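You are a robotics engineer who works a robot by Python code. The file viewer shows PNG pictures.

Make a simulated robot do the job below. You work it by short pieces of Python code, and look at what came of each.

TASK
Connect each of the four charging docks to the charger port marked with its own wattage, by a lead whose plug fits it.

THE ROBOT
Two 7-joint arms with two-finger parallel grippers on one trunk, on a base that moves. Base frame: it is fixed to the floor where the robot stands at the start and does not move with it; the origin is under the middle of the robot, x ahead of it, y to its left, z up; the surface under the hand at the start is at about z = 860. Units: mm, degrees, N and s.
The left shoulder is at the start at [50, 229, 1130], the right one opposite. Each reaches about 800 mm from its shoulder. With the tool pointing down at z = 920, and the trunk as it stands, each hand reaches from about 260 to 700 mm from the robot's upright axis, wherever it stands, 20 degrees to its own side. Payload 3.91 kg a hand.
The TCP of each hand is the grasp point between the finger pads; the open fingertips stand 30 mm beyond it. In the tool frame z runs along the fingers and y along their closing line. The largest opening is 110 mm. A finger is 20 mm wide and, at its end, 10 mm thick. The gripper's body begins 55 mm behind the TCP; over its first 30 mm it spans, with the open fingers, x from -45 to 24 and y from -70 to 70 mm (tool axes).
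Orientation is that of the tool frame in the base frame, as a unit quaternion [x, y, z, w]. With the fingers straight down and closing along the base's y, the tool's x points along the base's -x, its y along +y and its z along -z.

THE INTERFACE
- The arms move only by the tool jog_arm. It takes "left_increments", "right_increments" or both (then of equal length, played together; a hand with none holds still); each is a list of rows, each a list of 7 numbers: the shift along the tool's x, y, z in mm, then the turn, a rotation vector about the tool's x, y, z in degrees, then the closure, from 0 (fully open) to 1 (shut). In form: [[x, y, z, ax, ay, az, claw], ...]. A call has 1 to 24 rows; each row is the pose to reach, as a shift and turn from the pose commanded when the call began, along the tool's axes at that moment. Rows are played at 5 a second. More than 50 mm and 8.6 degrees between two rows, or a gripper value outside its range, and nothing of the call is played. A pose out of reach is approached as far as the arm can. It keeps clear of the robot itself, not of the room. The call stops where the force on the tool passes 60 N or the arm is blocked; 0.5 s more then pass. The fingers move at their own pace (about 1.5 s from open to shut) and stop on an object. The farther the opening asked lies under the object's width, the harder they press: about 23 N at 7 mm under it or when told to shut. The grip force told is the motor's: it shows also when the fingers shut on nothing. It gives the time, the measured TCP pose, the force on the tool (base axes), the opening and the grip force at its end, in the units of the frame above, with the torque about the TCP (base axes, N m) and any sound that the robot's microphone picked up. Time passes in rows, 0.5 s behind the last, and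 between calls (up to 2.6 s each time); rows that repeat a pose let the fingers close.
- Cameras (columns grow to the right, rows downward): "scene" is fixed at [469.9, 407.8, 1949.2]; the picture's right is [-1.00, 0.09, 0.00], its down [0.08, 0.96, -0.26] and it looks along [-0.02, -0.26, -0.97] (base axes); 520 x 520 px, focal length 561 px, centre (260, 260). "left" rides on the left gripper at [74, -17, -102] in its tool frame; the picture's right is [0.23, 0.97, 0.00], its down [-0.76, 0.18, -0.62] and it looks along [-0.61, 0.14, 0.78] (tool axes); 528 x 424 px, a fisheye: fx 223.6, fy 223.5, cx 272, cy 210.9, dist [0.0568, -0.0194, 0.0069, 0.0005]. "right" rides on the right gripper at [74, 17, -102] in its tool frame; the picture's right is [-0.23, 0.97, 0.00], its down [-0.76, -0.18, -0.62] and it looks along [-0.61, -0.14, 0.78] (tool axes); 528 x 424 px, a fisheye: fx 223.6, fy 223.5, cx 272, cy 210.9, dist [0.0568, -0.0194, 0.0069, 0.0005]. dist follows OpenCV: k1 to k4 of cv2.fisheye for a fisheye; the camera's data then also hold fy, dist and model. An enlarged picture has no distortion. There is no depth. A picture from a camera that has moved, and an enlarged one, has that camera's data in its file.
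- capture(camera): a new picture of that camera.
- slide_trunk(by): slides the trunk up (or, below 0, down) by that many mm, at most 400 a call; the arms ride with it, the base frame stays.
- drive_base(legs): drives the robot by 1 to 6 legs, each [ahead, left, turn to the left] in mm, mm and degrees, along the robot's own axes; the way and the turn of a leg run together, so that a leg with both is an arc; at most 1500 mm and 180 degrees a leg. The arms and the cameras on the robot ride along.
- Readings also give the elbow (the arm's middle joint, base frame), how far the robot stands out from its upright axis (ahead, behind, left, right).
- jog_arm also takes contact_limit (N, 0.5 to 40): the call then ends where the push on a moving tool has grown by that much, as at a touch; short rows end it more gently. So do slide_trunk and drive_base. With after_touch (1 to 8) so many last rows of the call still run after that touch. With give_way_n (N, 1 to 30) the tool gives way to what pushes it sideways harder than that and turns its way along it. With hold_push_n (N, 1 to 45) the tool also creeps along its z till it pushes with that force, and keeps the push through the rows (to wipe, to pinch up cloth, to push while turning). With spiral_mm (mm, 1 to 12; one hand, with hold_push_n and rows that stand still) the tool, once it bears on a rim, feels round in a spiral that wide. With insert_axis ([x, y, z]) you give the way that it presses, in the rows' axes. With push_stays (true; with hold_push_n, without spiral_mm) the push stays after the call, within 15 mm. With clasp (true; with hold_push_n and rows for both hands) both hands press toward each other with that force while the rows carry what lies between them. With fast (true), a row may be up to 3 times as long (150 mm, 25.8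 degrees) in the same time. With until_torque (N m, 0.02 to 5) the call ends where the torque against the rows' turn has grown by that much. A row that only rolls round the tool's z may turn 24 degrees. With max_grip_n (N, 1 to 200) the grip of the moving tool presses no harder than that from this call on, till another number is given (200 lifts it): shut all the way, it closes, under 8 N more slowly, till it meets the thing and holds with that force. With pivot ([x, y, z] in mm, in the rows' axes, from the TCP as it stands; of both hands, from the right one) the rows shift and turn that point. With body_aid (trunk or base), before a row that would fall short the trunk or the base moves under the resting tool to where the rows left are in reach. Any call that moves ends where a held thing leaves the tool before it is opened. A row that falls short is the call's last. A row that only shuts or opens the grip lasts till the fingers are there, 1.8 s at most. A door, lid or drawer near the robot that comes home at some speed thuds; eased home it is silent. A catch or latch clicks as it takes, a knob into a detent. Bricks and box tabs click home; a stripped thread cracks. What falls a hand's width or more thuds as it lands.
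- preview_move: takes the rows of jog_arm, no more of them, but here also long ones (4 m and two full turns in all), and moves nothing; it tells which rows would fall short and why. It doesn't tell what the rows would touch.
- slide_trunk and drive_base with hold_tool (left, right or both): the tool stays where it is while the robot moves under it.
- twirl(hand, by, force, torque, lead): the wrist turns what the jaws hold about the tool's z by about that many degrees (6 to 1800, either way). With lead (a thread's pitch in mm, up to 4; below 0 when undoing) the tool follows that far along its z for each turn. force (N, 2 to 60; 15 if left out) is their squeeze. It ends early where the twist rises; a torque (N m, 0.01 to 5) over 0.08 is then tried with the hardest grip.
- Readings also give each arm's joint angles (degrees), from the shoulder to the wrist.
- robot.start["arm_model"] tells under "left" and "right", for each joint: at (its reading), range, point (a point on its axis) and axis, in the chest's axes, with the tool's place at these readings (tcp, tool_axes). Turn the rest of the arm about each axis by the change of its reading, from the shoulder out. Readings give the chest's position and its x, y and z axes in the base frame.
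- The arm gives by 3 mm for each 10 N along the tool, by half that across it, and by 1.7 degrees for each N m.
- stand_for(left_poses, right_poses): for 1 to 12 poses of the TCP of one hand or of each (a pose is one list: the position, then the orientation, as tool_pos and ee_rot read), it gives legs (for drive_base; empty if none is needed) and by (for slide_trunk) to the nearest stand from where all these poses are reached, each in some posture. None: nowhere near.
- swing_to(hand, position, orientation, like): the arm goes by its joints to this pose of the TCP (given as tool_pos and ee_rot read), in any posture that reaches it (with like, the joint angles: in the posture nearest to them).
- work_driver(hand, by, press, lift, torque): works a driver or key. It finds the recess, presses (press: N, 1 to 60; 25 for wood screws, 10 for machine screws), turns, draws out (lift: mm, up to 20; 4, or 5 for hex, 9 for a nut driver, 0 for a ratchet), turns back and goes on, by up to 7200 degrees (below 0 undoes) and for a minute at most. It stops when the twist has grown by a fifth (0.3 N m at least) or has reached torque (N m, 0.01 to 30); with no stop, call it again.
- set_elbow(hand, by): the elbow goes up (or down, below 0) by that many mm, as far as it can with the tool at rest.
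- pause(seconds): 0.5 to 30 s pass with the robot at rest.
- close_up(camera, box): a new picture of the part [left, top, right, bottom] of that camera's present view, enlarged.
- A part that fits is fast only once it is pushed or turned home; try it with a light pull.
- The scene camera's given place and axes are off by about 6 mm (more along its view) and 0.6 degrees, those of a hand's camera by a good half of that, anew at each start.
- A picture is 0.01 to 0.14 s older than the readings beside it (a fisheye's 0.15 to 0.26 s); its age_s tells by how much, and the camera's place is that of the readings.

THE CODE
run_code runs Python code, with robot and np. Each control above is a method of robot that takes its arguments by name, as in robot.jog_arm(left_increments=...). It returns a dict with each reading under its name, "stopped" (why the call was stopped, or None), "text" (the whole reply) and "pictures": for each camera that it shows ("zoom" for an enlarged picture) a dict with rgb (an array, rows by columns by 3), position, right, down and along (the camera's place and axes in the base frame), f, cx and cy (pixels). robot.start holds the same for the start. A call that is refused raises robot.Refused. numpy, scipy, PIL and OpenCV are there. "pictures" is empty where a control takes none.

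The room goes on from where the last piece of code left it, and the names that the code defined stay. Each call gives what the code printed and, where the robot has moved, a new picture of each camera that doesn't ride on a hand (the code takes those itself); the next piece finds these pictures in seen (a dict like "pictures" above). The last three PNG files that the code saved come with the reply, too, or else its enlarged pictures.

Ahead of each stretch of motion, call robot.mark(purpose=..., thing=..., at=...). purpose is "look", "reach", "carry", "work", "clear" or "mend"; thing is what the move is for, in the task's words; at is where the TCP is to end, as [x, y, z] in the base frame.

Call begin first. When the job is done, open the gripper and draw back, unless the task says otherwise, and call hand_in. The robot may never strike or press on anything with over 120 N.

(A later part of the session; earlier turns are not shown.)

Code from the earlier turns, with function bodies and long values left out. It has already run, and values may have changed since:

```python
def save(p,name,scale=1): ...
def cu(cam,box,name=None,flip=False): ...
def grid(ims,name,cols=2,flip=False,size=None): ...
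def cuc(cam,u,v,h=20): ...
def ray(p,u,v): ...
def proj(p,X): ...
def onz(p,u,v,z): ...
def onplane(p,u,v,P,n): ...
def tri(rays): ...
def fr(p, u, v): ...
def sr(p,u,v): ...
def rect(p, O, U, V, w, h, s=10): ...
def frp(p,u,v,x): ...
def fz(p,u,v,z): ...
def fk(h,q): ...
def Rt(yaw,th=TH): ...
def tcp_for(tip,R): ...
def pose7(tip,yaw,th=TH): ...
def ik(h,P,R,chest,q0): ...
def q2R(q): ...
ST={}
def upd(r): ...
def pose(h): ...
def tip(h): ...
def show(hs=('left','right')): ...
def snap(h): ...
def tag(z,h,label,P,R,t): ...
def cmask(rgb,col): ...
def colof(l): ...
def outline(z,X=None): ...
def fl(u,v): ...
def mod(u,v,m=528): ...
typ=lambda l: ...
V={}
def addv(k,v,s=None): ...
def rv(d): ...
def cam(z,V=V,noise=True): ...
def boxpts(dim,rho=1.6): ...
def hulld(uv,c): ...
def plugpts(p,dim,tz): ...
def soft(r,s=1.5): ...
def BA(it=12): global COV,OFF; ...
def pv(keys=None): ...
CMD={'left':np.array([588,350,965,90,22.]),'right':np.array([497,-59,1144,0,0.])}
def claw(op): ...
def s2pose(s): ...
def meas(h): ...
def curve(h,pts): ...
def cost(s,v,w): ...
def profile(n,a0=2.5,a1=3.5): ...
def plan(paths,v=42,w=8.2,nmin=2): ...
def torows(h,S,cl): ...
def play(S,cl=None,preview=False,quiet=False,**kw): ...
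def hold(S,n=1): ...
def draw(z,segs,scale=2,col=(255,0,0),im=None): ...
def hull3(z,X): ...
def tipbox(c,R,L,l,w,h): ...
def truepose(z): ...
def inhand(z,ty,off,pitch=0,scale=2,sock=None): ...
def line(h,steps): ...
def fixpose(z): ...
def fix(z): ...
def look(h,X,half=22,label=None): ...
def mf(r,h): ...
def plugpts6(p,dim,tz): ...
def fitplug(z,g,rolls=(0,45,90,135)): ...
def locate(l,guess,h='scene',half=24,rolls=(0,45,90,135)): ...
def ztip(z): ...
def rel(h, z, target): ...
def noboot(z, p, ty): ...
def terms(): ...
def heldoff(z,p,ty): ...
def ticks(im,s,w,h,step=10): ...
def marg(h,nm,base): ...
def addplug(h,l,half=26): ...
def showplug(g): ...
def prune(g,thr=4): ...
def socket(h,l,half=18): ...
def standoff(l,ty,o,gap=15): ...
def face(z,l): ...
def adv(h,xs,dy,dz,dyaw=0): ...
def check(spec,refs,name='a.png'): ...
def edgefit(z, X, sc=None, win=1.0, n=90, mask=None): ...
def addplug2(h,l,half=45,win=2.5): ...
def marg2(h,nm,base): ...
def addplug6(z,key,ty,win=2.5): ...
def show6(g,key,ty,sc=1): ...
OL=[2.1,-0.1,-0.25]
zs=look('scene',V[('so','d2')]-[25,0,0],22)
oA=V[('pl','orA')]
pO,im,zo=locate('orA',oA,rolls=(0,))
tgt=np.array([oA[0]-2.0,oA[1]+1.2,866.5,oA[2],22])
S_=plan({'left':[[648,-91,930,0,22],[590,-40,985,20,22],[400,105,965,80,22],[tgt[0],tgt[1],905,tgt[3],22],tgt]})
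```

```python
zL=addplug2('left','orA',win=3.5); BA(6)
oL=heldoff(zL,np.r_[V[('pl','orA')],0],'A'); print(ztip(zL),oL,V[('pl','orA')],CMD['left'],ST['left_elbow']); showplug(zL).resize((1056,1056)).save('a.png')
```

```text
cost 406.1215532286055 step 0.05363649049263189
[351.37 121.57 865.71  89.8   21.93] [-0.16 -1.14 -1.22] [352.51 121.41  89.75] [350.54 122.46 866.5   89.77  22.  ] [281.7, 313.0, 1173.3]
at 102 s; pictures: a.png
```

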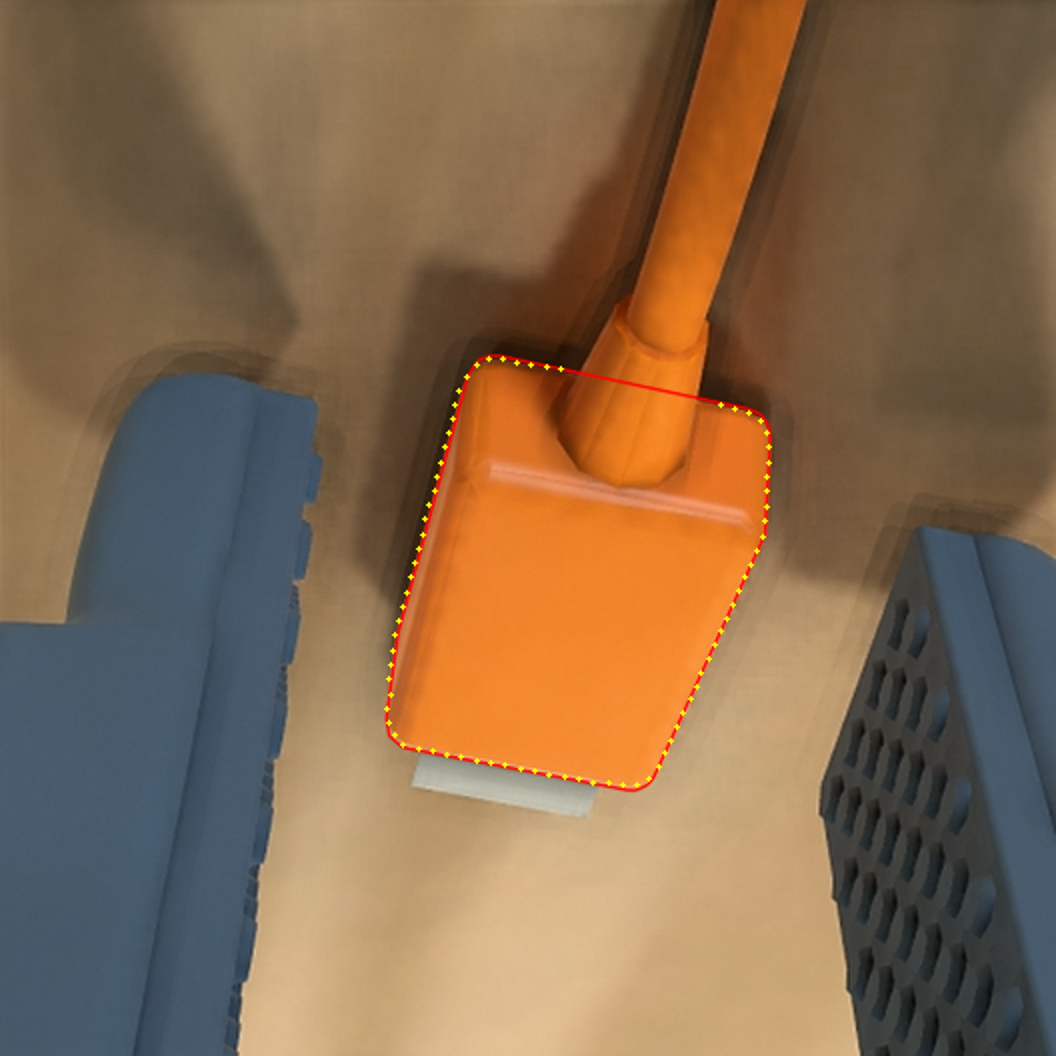

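```python
Sp=plan({'right':[[480,-220,1090,-65,22],[370,-150,1050,-88,22],[356,-152,930,-90,22],[356,-152,866,-90,22]]})
r=play(Sp,preview=True)
tL=CMD['left']+[1.0,0,-0.5,0,0]
r=play({'left':np.array([tL,tL])},{'left':[claw(31),1]})
```

```text
15 rows: every row is in reach
["left joints allow a turn about the tool's z of: [360.0, -30.0]"]
t 103.0 stopped: None
left tip [353.74 120.91 866.57] yaw 89.8 th 21.9 roll -0.2 F [-0.3, 0.0, -0.2] T [0.03, 0.01, -0.02] open 16.9 grip 23.0 q [  70   40 -112  126   51  -94  169]
   meas-cmd [ 2.2  -1.55  0.57  0.02 -0.06]
at 103 s; pictures: scene
```

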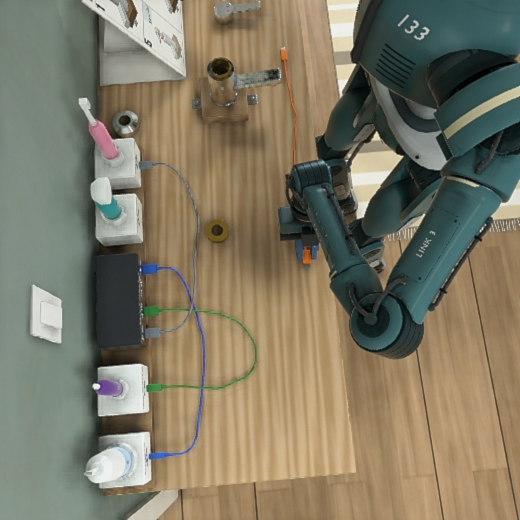

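```python
zL=look('left',tip('left'),45); OL=[-0.15,-0.1,-0.7]
inhand(zL,'A',OL)[0].save('a.png')
zs=look('scene',[352,121,866],22,None); u=rv([0,0,89.8])
ticks(rect(cam(zs),[352.5,121.4,868.5],-u[:,1],-u[:,0],50,60,18),18,50,60,step=5).save('b.png')
```

```text
at 103 s; pictures: a.png, b.png
```

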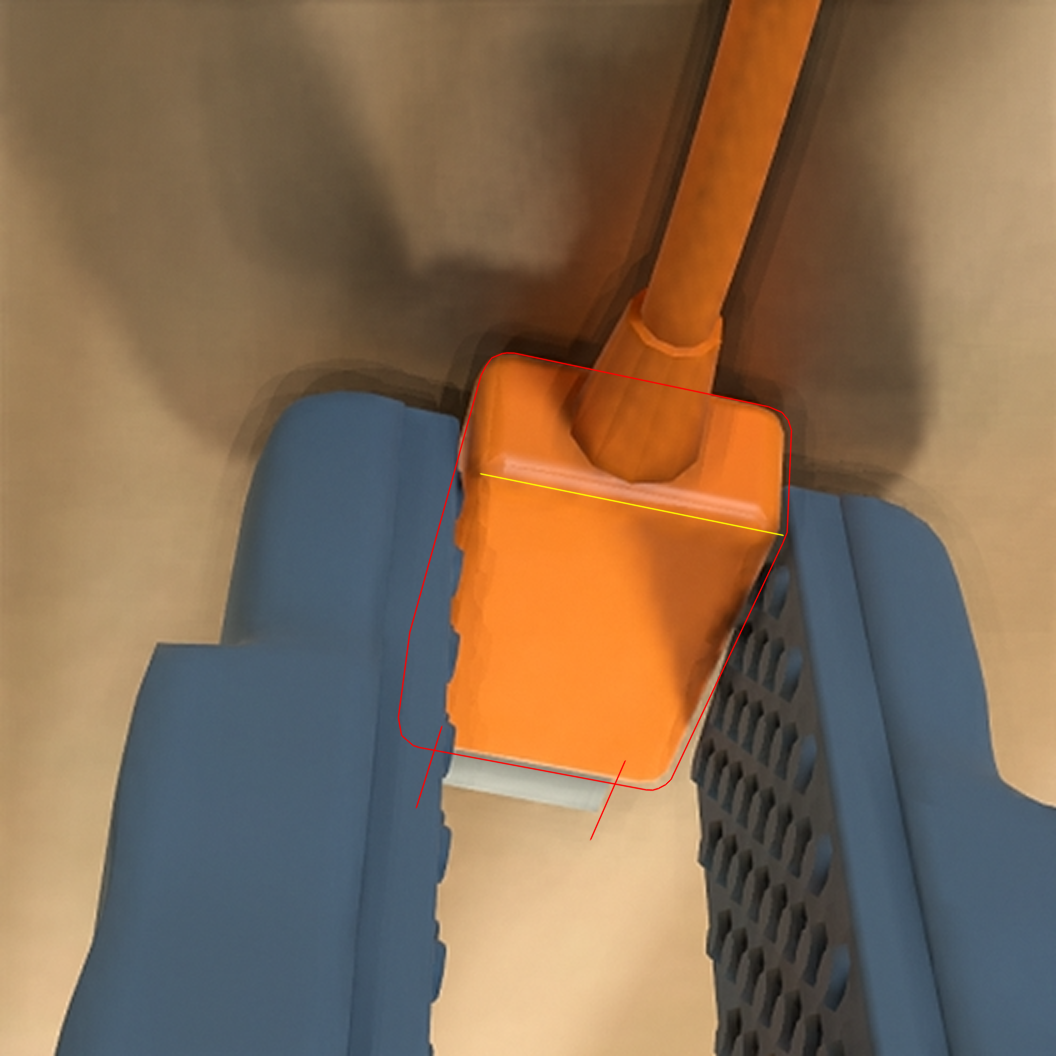

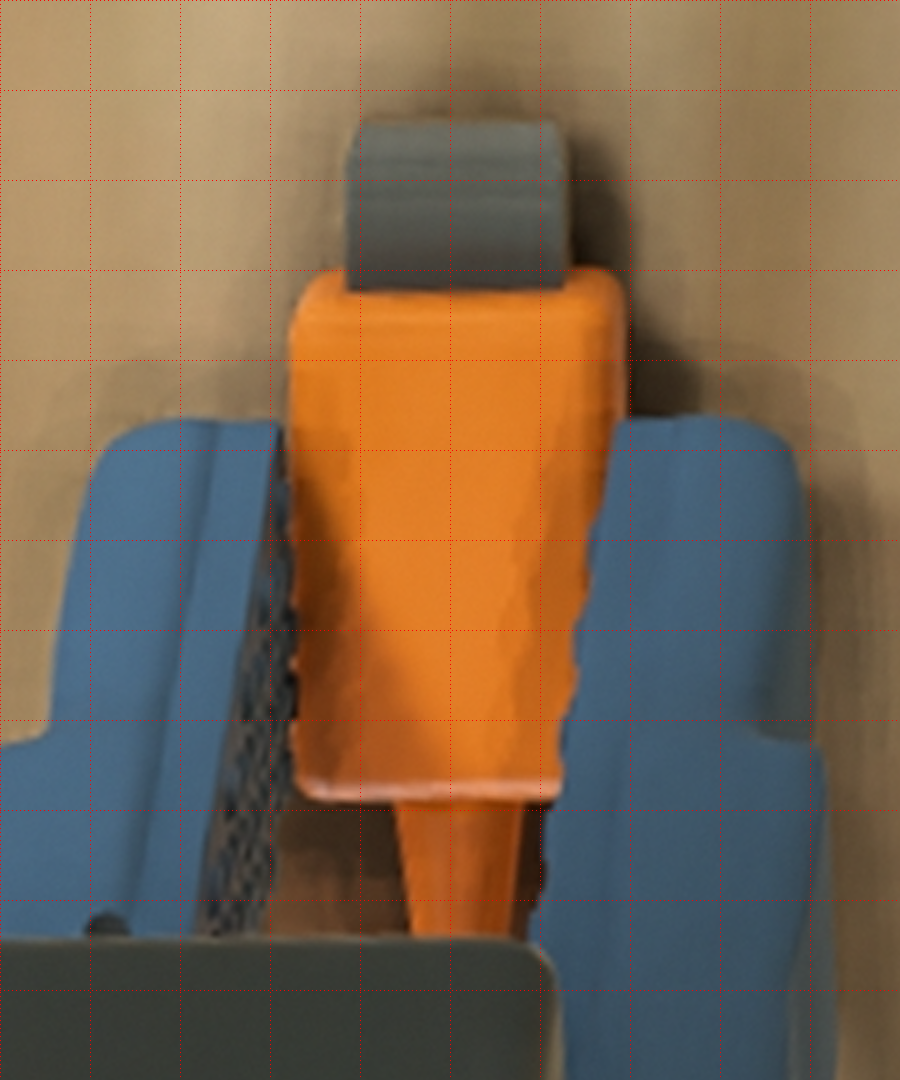

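```python
OL=[1.2,-0.15,-1.95]
S_=plan({'left':[[352,130,885,89.8,22],[362,230,888,88,22],[375,335,888,85,22]],
         'right':[[490,-240,1095,-60,22],[400,-165,1060,-85,22]]},v=26)
r=play(S_,preview=True)
if 'every row' in r['text']:
    robot.mark(purpose='carry',thing='orange lead, drawn out from behind the tap',at=[374,324,916])
    r=play(hold(S_,1))
```

```text
12 rows: every row is in reach
["left joints allow a turn about the tool's z of: [300.0, -50.0]", "right joints allow a turn about the tool's z of: [180.0, -200.0]"]
t 106.0 stopped: None
left tip [375.67 334.13 887.76] yaw 85.1 th 21.9 roll -0.0 F [-0.9, -0.3, -1.4] T [-0.03, -0.01, 0.01] open 16.9 grip 23.1 q [  81   72 -114  115   52  -74  126]
right tip [ 398.95 -166.95 1059.71] yaw -84.9 th 22.1 roll 0.1 F [-0.3, -1.0, 0.2] T [0.01, 0.01, -0.04] open 32.8 grip 0.1 q [ 111   12 -107  122  -69   89   23]
   meas-cmd [ 0.67 -0.87 -0.24  0.12 -0.13]
   meas-cmd [-1.05 -1.95 -0.29  0.14  0.13]
at 106 s; pictures: scene
```

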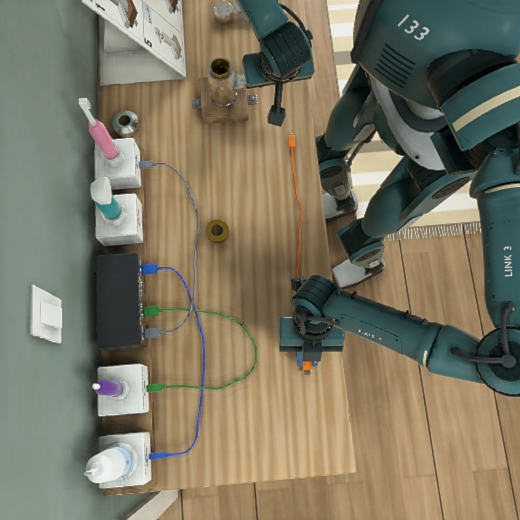

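```python
fR=robot.capture(camera='right')['pictures']['right']; save(fR,'a.png',2)
zo=look('right',[357,-140,865],26,'orC'); save(zo,'b.png',2)
```

```text
at 106 s; pictures: a.png, b.png
```

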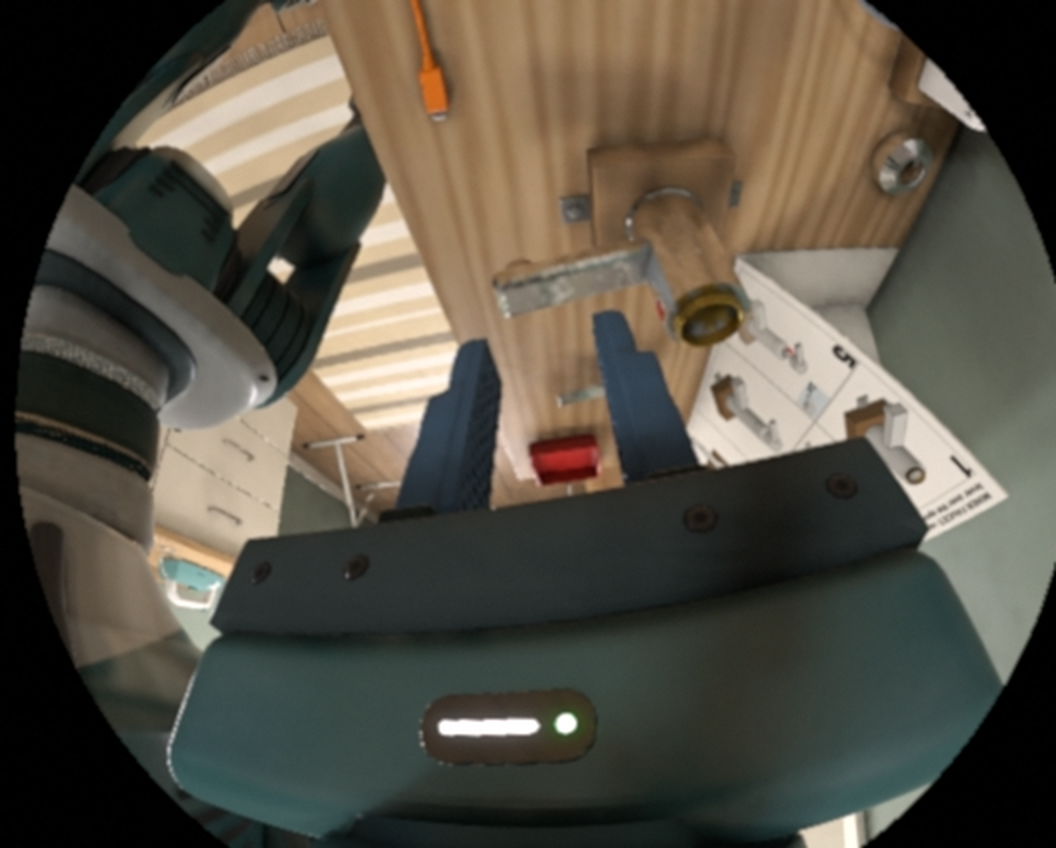

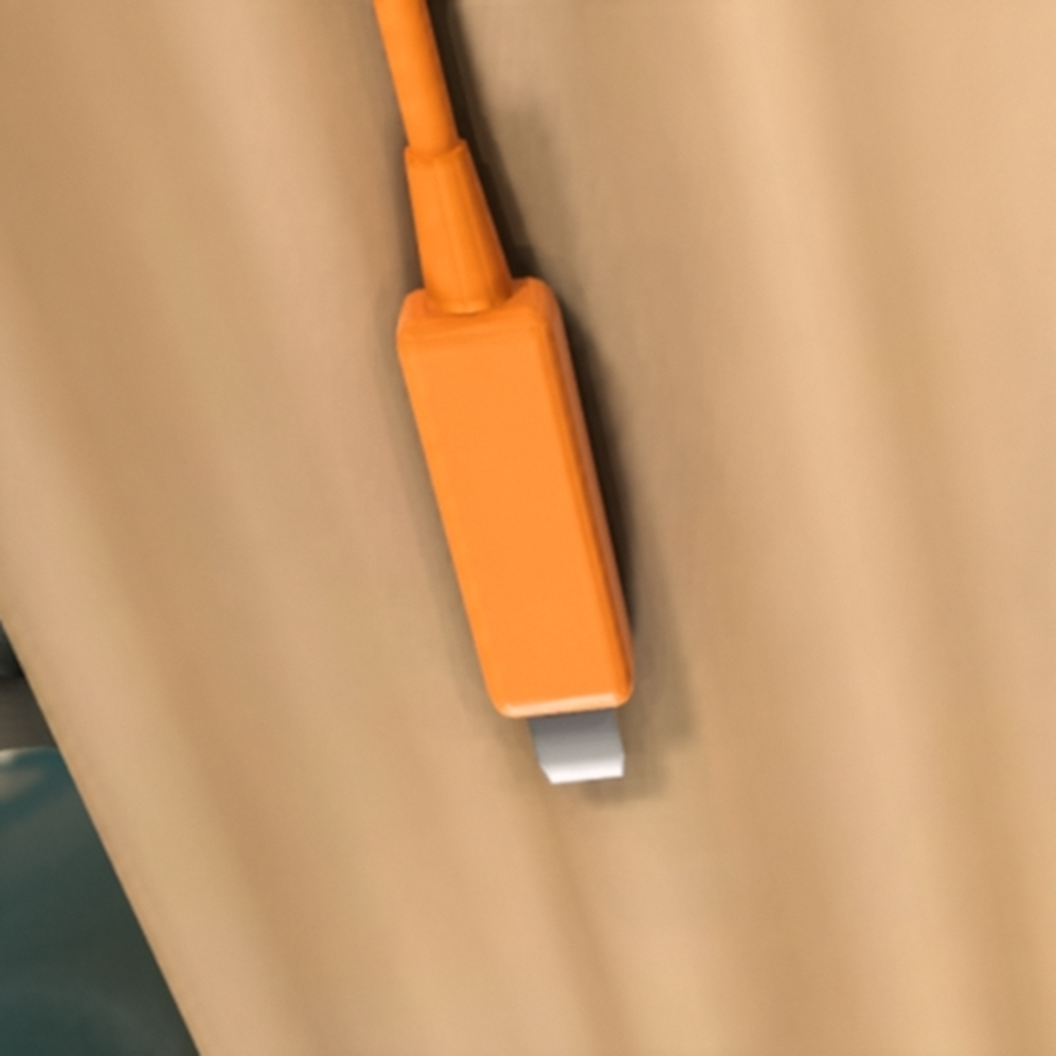

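```python
p0=onz(cam(zo),515/2,498/2,864.5); print(p0)
kO=('pl6','orC2'); addv(kO,[p0[0],p0[1],-90,0],[5,5,5,.5])
zs=look('scene',[p0[0],p0[1],865],24,'orC')
addplug6(zo,kO,'C',2.0); addplug6(zs,kO,'C',2.0)
BA(6); pv([kO]); print(ztip(zo),CMD['right'])
grid([show6(zo,kO,'C'),show6(zs,kO,'C')],'a.png')
p=V[kO]; tgt=np.array([p[0]+0.3,p[1]+1.3,866.3,p[2],22])
S_=plan({'right':[[365,-140,985,p[2],22],[tgt[0],tgt[1],915,p[2],22],tgt]},v=36)
r=play(S_,preview=True)
if 'every row' in r['text']:
    robot.mark(purpose='reach',thing='orange lead, flat plug',at=[float(p[0]),float(p[1])+11,893])
    r=play(hold(S_,2),{'right':claw(30)})
```

```text
[ 355.74 -135.34  864.5 ]
cost 414.0535411248724 step 0.1101336006941594
('pl6', 'orC2') [ 355.88 -137.37  -94.09    0.14] +- [0.25 0.36 0.56 0.49]
[ 400.08 -167.5  1059.76  -84.79   22.18] [ 400. -165. 1060.  -85.   22.]
9 rows: every row is in reach
["right joints allow a turn about the tool's z of: [130.0, -210.0]"]
t 108.3 stopped: None
right tip [ 357.87 -137.6   865.42] yaw -94.0 th 22.2 roll 0.1 F [0.7, 0.0, 0.1] T [0.0, 0.01, 0.04] open 29.9 grip 0.0 q [  88   -5 -127  107  -88   72   38]
   meas-cmd [ 1.68 -1.53 -0.88  0.07  0.19]
at 108 s; pictures: scene, a.png
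```

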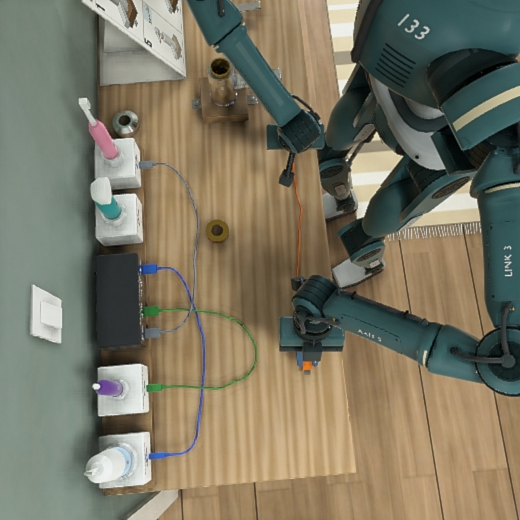

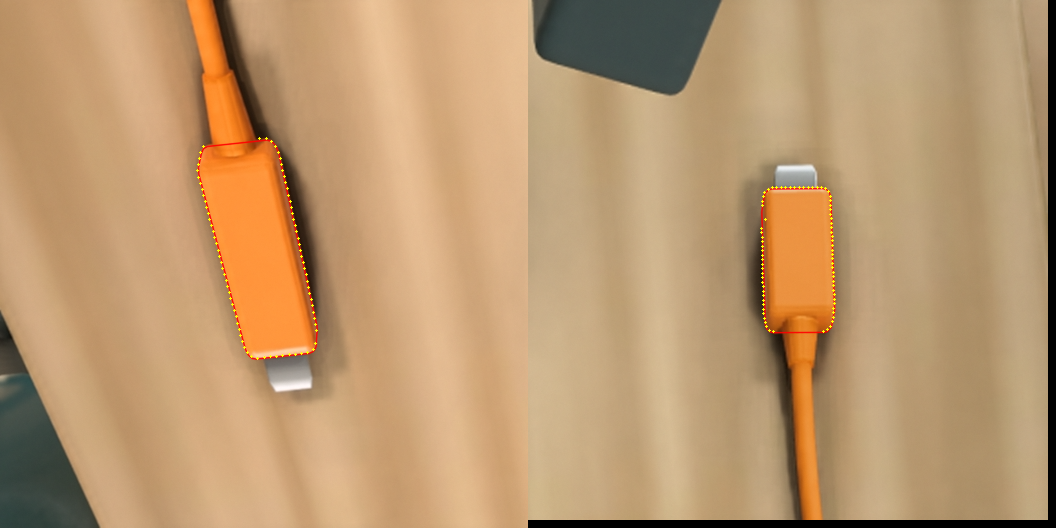

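```python
zR=addplug6(look('right',[p[0],p[1],865],45,'orC'),kO,'C',3.0); BA(6)
oR=heldoff(zR,V[kO],'C'); print(ztip(zR),oR,V[kO],CMD['right']); show6(zR,kO,'C',2).save('a.png')
```

```text
cost 412.374819941483 step 0.16216413582802003
[ 357.21 -138.34  865.36  -93.97   22.23] [-0.98 -1.34 -1.04] [ 355.95 -137.27  -94.16    0.15] [ 356.18 -136.07  866.3   -94.09   22.  ]
at 108 s; pictures: a.png
```

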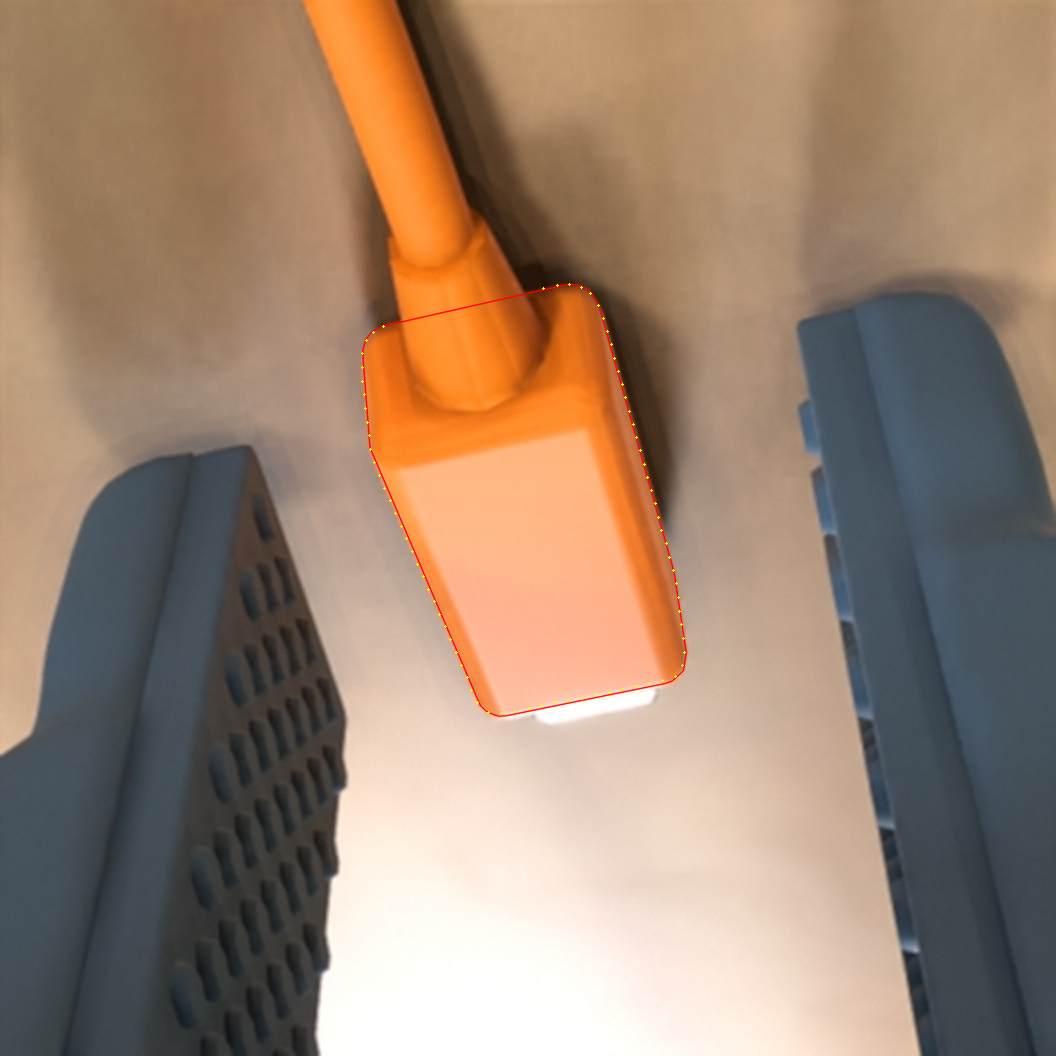

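```python
tR=CMD['right']+[-1.2,0.9,-0.4,0,-0.2]
robot.mark(purpose='reach',thing='orange lead, flat plug',at=[357,-126,893])
r=play({'right':np.array([tR,tR])},{'right':[claw(27),1]})
```

```text
["right joints allow a turn about the tool's z of: [130.0, -210.0]"]
t 109.0 stopped: None
right tip [ 356.27 -135.96  865.32] yaw -94.1 th 21.7 roll 0.1 F [0.0, 0.3, 0.2] T [0.01, 0.0, 0.01] open 12.7 grip 22.7 q [  88   -5 -127  107  -89   72   39]
   meas-cmd [ 1.29 -0.79 -0.58 -0.01 -0.11]
at 109 s; pictures: scene
```

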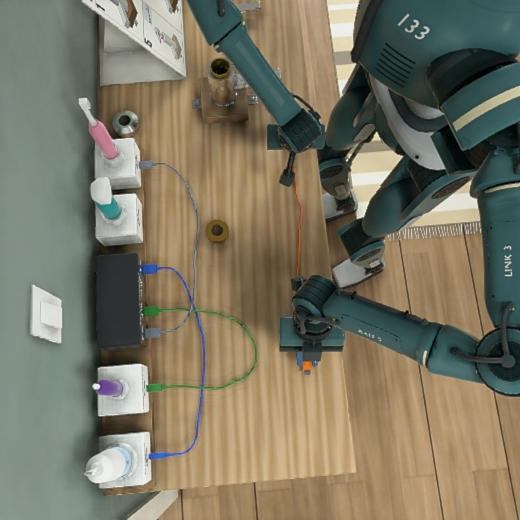

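```python
zR=look('right',tip('right'),45); OR=[-0.1,-0.1,-0.65]
inhand(zR,'C',OR)[0].save('a.png')
sL=np.array(standoff('p10','A',OL,gap=6))-[1.5,-1.2,0.3,0.1,0]; sR=np.array(standoff('d10','C',OR,gap=6))-[0.5,-2.0,-0.5,0.1,0.1]; print(sL,sR)
S_=plan({'left':[[380,322,945,80,22],[470,250,1000,35,22],[590,sL[1]+8,975,2,22],[620,sL[1],912,sL[3],22],sL+[-15,0,0,0,0],sL+[-6,0,0,0,0]],
         'right':[[362,-120,935,-90,22],[460,-45,1005,-40,22],[590,sR[1]-10,980,-2,22],[622,sR[1],912,sR[3],22],sR+[-15,0,0,0,0],sR+[-6,0,0,0,0]]})
S_={'left':np.vstack([S_['left'],sL+[-2.5,0,0,0,0],sL]),'right':np.vstack([S_['right'],sR+[-2.5,0,0,0,0],sR])}
print(np.c_[S_['left'][:,:4],S_['right'][:,:4],np.linalg.norm(S_['left'][:,:3]-S_['right'][:,:3],axis=1)]); r=play(S_,preview=True)
```

```text
[646.78 171.97 903.85  -0.1   22.  ] [651.84  28.88 903.38  -0.1   21.9 ]
[[ 376.08  332.81  896.57   84.09  356.25 -132.87  875.46  -93.37  466.59]
 [ 382.    325.18  917.64   80.35  362.38 -125.22  899.37  -90.12  451.19]
 [ 394.5   312.91  939.32   73.61  376.9  -111.44  928.    -82.75  424.86]
 [ 408.44  300.87  953.92   66.67  392.71  -98.43  946.84  -75.02  399.68]
 [ 423.17  289.03  964.57   59.74  409.05  -86.03  960.46  -67.29  375.35]
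 [ 438.61  277.21  972.63   52.8   425.97  -73.91  970.84  -59.56  351.36]
 [ 454.87  265.28  978.71   45.86  443.62  -61.91  978.8   -51.83  327.38]
 [ 472.18  253.08  983.07   38.92  462.29  -49.87  984.73  -44.1   303.11]
 [ 490.9   240.44  985.65   31.99  482.36  -37.66  988.59  -36.37  278.24]
 [ 511.28  227.28  986.03   25.05  504.07  -25.23  989.99  -28.64  252.64]
 [ 533.67  213.54  983.49   18.11  527.75  -12.5   988.2   -20.9   226.17]
 [ 558.71  199.09  976.46   11.18  554.01    0.67  981.73  -13.17  198.55]
 [ 586.43  184.56  960.77    4.61  584.09   14.56  965.95   -5.56  170.09]
 [ 608.54  175.5   935.73    0.93  609.34   24.44  938.49   -1.14  151.09]
 [ 622.52  172.65  913.89    0.08  625.35   27.99  914.49   -0.27  144.68]
 [ 635.05  171.98  904.53   -0.1   639.47   28.86  904.23   -0.1   143.19]
 [ 640.78  171.97  903.85   -0.1   645.84   28.88  903.38   -0.1   143.18]
 [ 644.28  171.97  903.85   -0.1   649.34   28.88  903.38   -0.1   143.18]
 [ 646.78  171.97  903.85   -0.1   651.84   28.88  903.38   -0.1   143.18]]
19 rows: every row is in reach
at 109 s; pictures: scene, a.png
```

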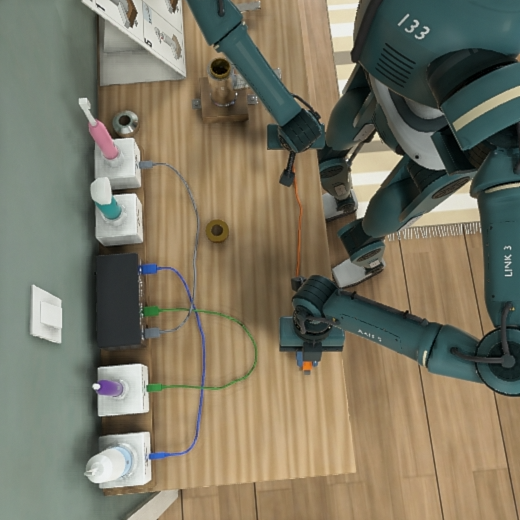

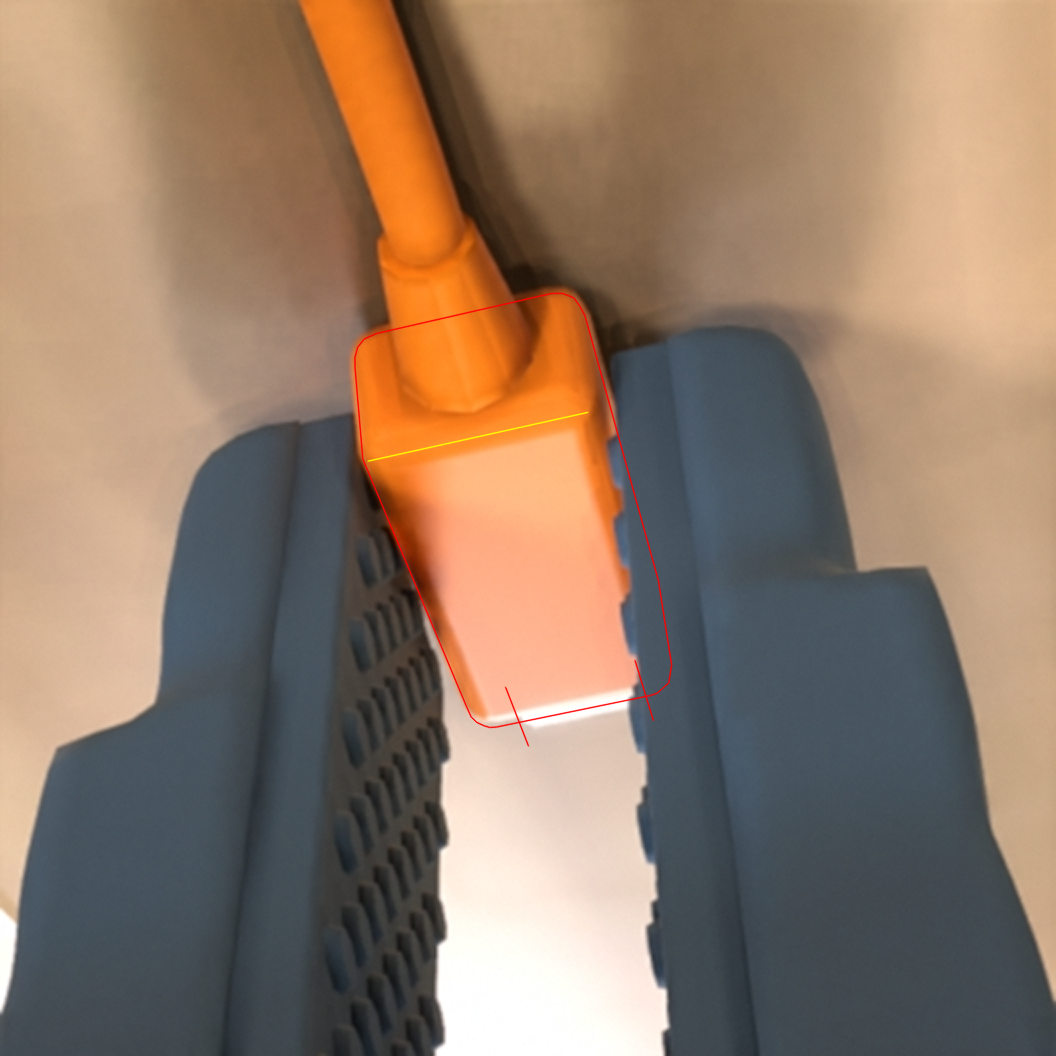

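```python
OR=[-0.1,0,-1.0]
robot.mark(purpose='carry',thing='orange lead to the 10 W port and 10 W dock',at=[637,171,932])
r=play(hold(S_,3))
```

```text
["left joints allow a turn about the tool's z of: [210.0, -140.0]", "right joints allow a turn about the tool's z of: [280.0, -80.0]"]
t 113.5 stopped: None
left tip [648.54 171.28 902.79] yaw 0.3 th 22.0 roll -0.2 F [0.5, -0.7, 0.2] T [0.01, -0.01, -0.04] open 16.9 grip 22.8 q [  83   35 -108   80   73  -49   40]
right tip [651.83  26.84 903.04] yaw -0.5 th 21.8 roll -0.1 F [-0.6, -0.8, -0.6] T [0.0, 0.01, 0.01] open 12.7 grip 23.6 q [  88   -8 -121   60 -100   61  -88]
   meas-cmd [ 1.77 -0.69 -1.06  0.42  0.01]
   meas-cmd [-0.01 -2.04 -0.34 -0.39 -0.11]
at 114 s; pictures: scene
```

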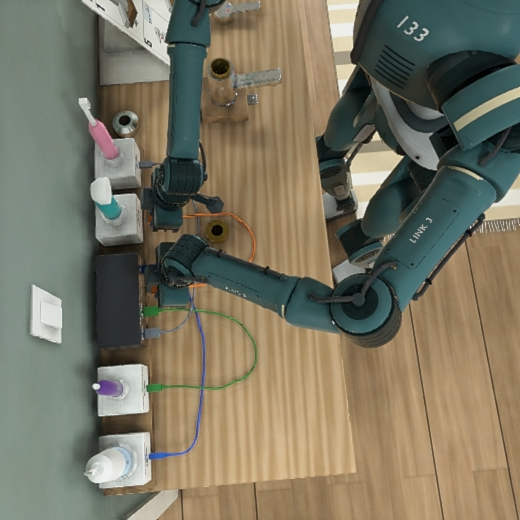

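```python
zL=look('left',tip('left')+[15,0,0],45); zR=look('right',tip('right')+[15,0,0],45)
a,TL=inhand(zL,'A',OL,sock='p10'); b,TR=inhand(zR,'C',OR,sock='d10'); grid([a,b],'a.png',2,size=900)
grid([face(zL,'p10'),face(zR,'d10')],'b.png')
def top(l):
    zs=look('scene',V[('so',l)]-[12,0,0],20); return ticks(rect(cam(zs),V[('so',l)]-[10,0,0],[-1,0,0],[0,1,0],36,28,24),24,36,28,step=2)
grid([top('p10'),top('d10')],'c.png'); print(ztip(zL),ztip(zR),cam(zL)['position'],cam(zR)['position'])
```

```text
socket - plug tip [5.6  0.05 0.46]
socket - plug tip [6.73 0.07 0.45]
[648.67 170.58 903.66   0.33  22.06] [651.61  26.89 902.82  -0.46  21.89] [531.76 150.53 995.23] [536.97  43.47 996.26]
at 114 s; pictures: a.png, b.png, c.png
```

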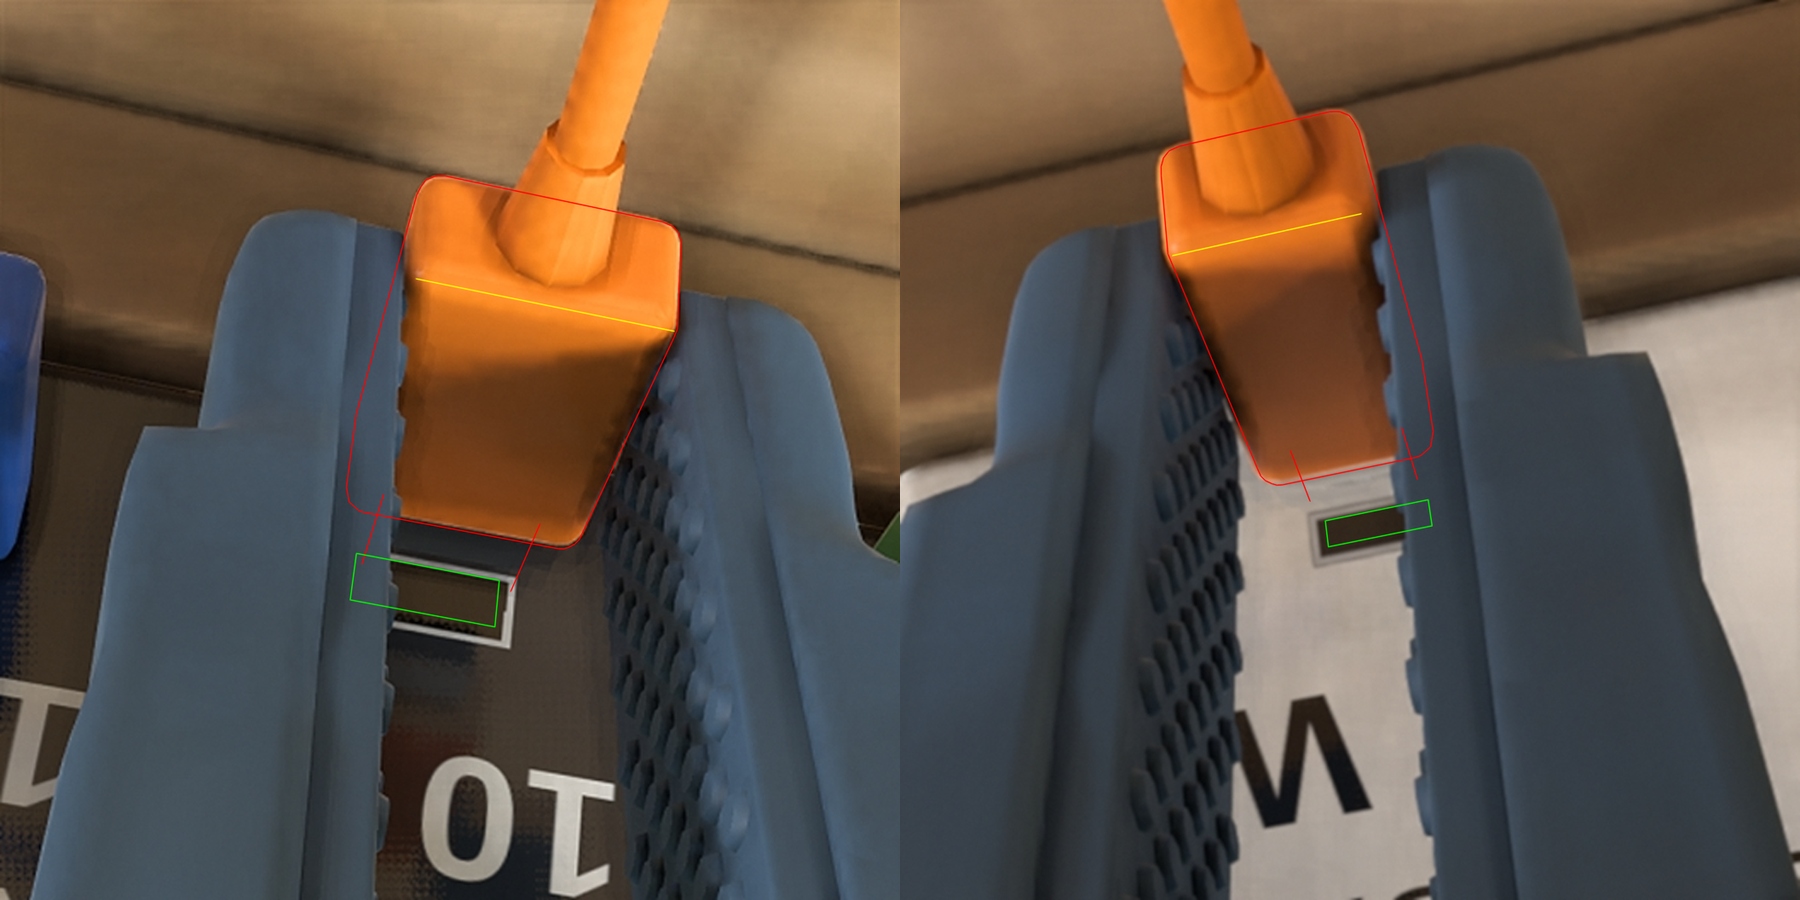

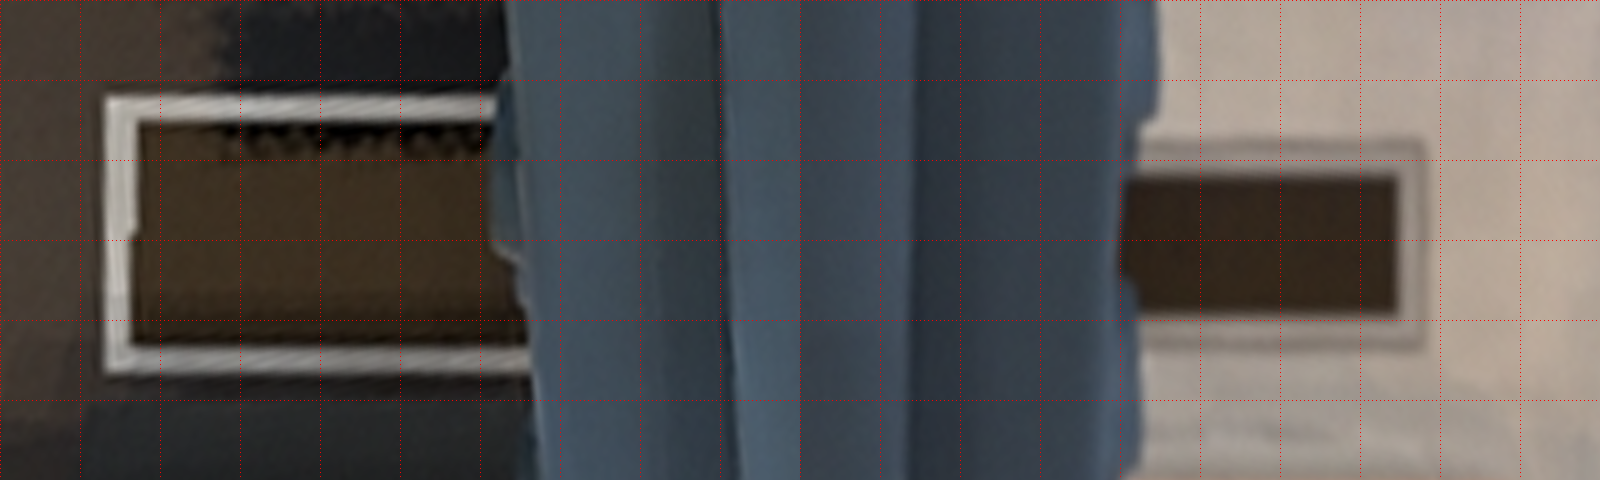

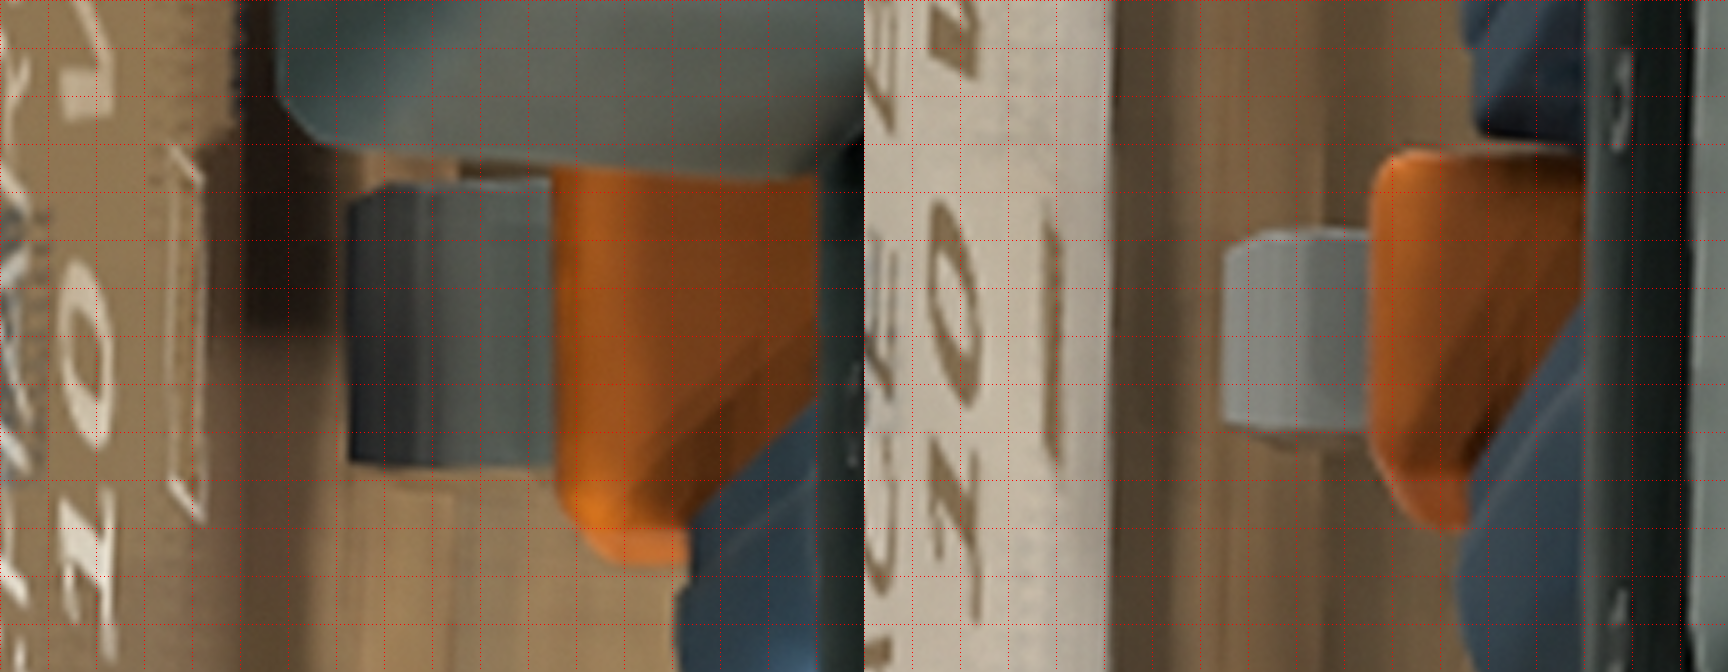

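```python
robot.mark(purpose='work',thing='orange lead, charger plug into the 10 W port',at=[653,171,932])
r=play(hold({'left':adv('left',[1.5,3.5,5.3,6.8,8.4,10.3,12.3,14.3,16.3,18.3,20,21.3],0.1,0.35)},2),contact_limit=16); print(mf(r,'left'))
if 'snap' in r['text'] and not r['stopped']:
    robot.mark(purpose='work',thing='orange lead, flat plug into the 10 W dock',at=[654,27,931])
    r=play(hold({'right':adv('right',[1.5,3.5,5.5,7,8.5,10.2,12.2,14.2,16.2,17.9,19.2],0.1,0.25)},2),contact_limit=16); print(mf(r,'left'),mf(r,'right'))
```

```text
["left joints allow a turn about the tool's z of: [200.0, -140.0]", 'heard: snap']
t 116.5 stopped: None
left tip [664.81 170.96 904.65] yaw -0.3 th 21.3 roll -0.2 F [-11.7, 0.6, 3.3] T [0.01, 0.22, -0.04] open 16.9 grip 23.5 q [  83   32 -107   74   77  -50   34]
   meas-cmd [-3.27 -1.11  0.46 -0.17 -0.68]
[-11.21, -0.7, 2.64]
["right joints allow a turn about the tool's z of: [270.0, -80.0]", 'heard: snap']
t 119.3 stopped: None
right tip [665.16  26.48 904.47] yaw -0.5 th 21.4 roll -0.3 F [-8.9, -1.5, -0.7] T [0.01, 0.23, -0.01] open 12.7 grip 22.8 q [  87   -9 -120   55  -98   61  -93]
   meas-cmd [-5.88 -2.5   0.84 -0.41 -0.47]
[-10.61, -0.4, 1.22] [-8.59, -1.16, -0.65]
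at 119 s; pictures: scene
```

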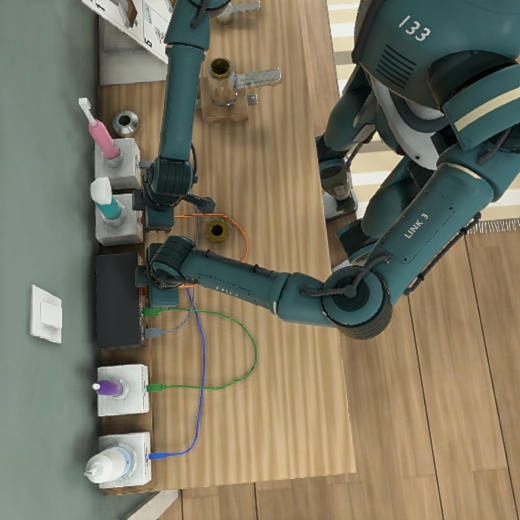

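```python
zL=look('left',tip('left')+[15,0,0],45); zR=look('right',tip('right')+[15,0,0],45)
a,TL=inhand(zL,'A',OL,sock='p10'); b,TR=inhand(zR,'C',OR,sock='d10'); grid([a,b],'a.png',2,size=700)
grid([top('p10'),top('d10')],'c.png'); print(ztip(zL),ztip(zR),CMD)
```

```text
socket - plug tip [-9.93  0.19  0.25]
socket - plug tip [-7.17 -0.05 -0.91]
[664.23 170.67 904.16  -0.22  21.4 ] [665.52  26.99 904.35  -0.42  21.43] {'left': array([668.08, 172.07, 904.2 ,  -0.1 ,  22.  ]), 'right': array([671.04,  28.98, 903.63,  -0.1 ,  21.9 ])}
at 119 s; pictures: a.png, c.png
```

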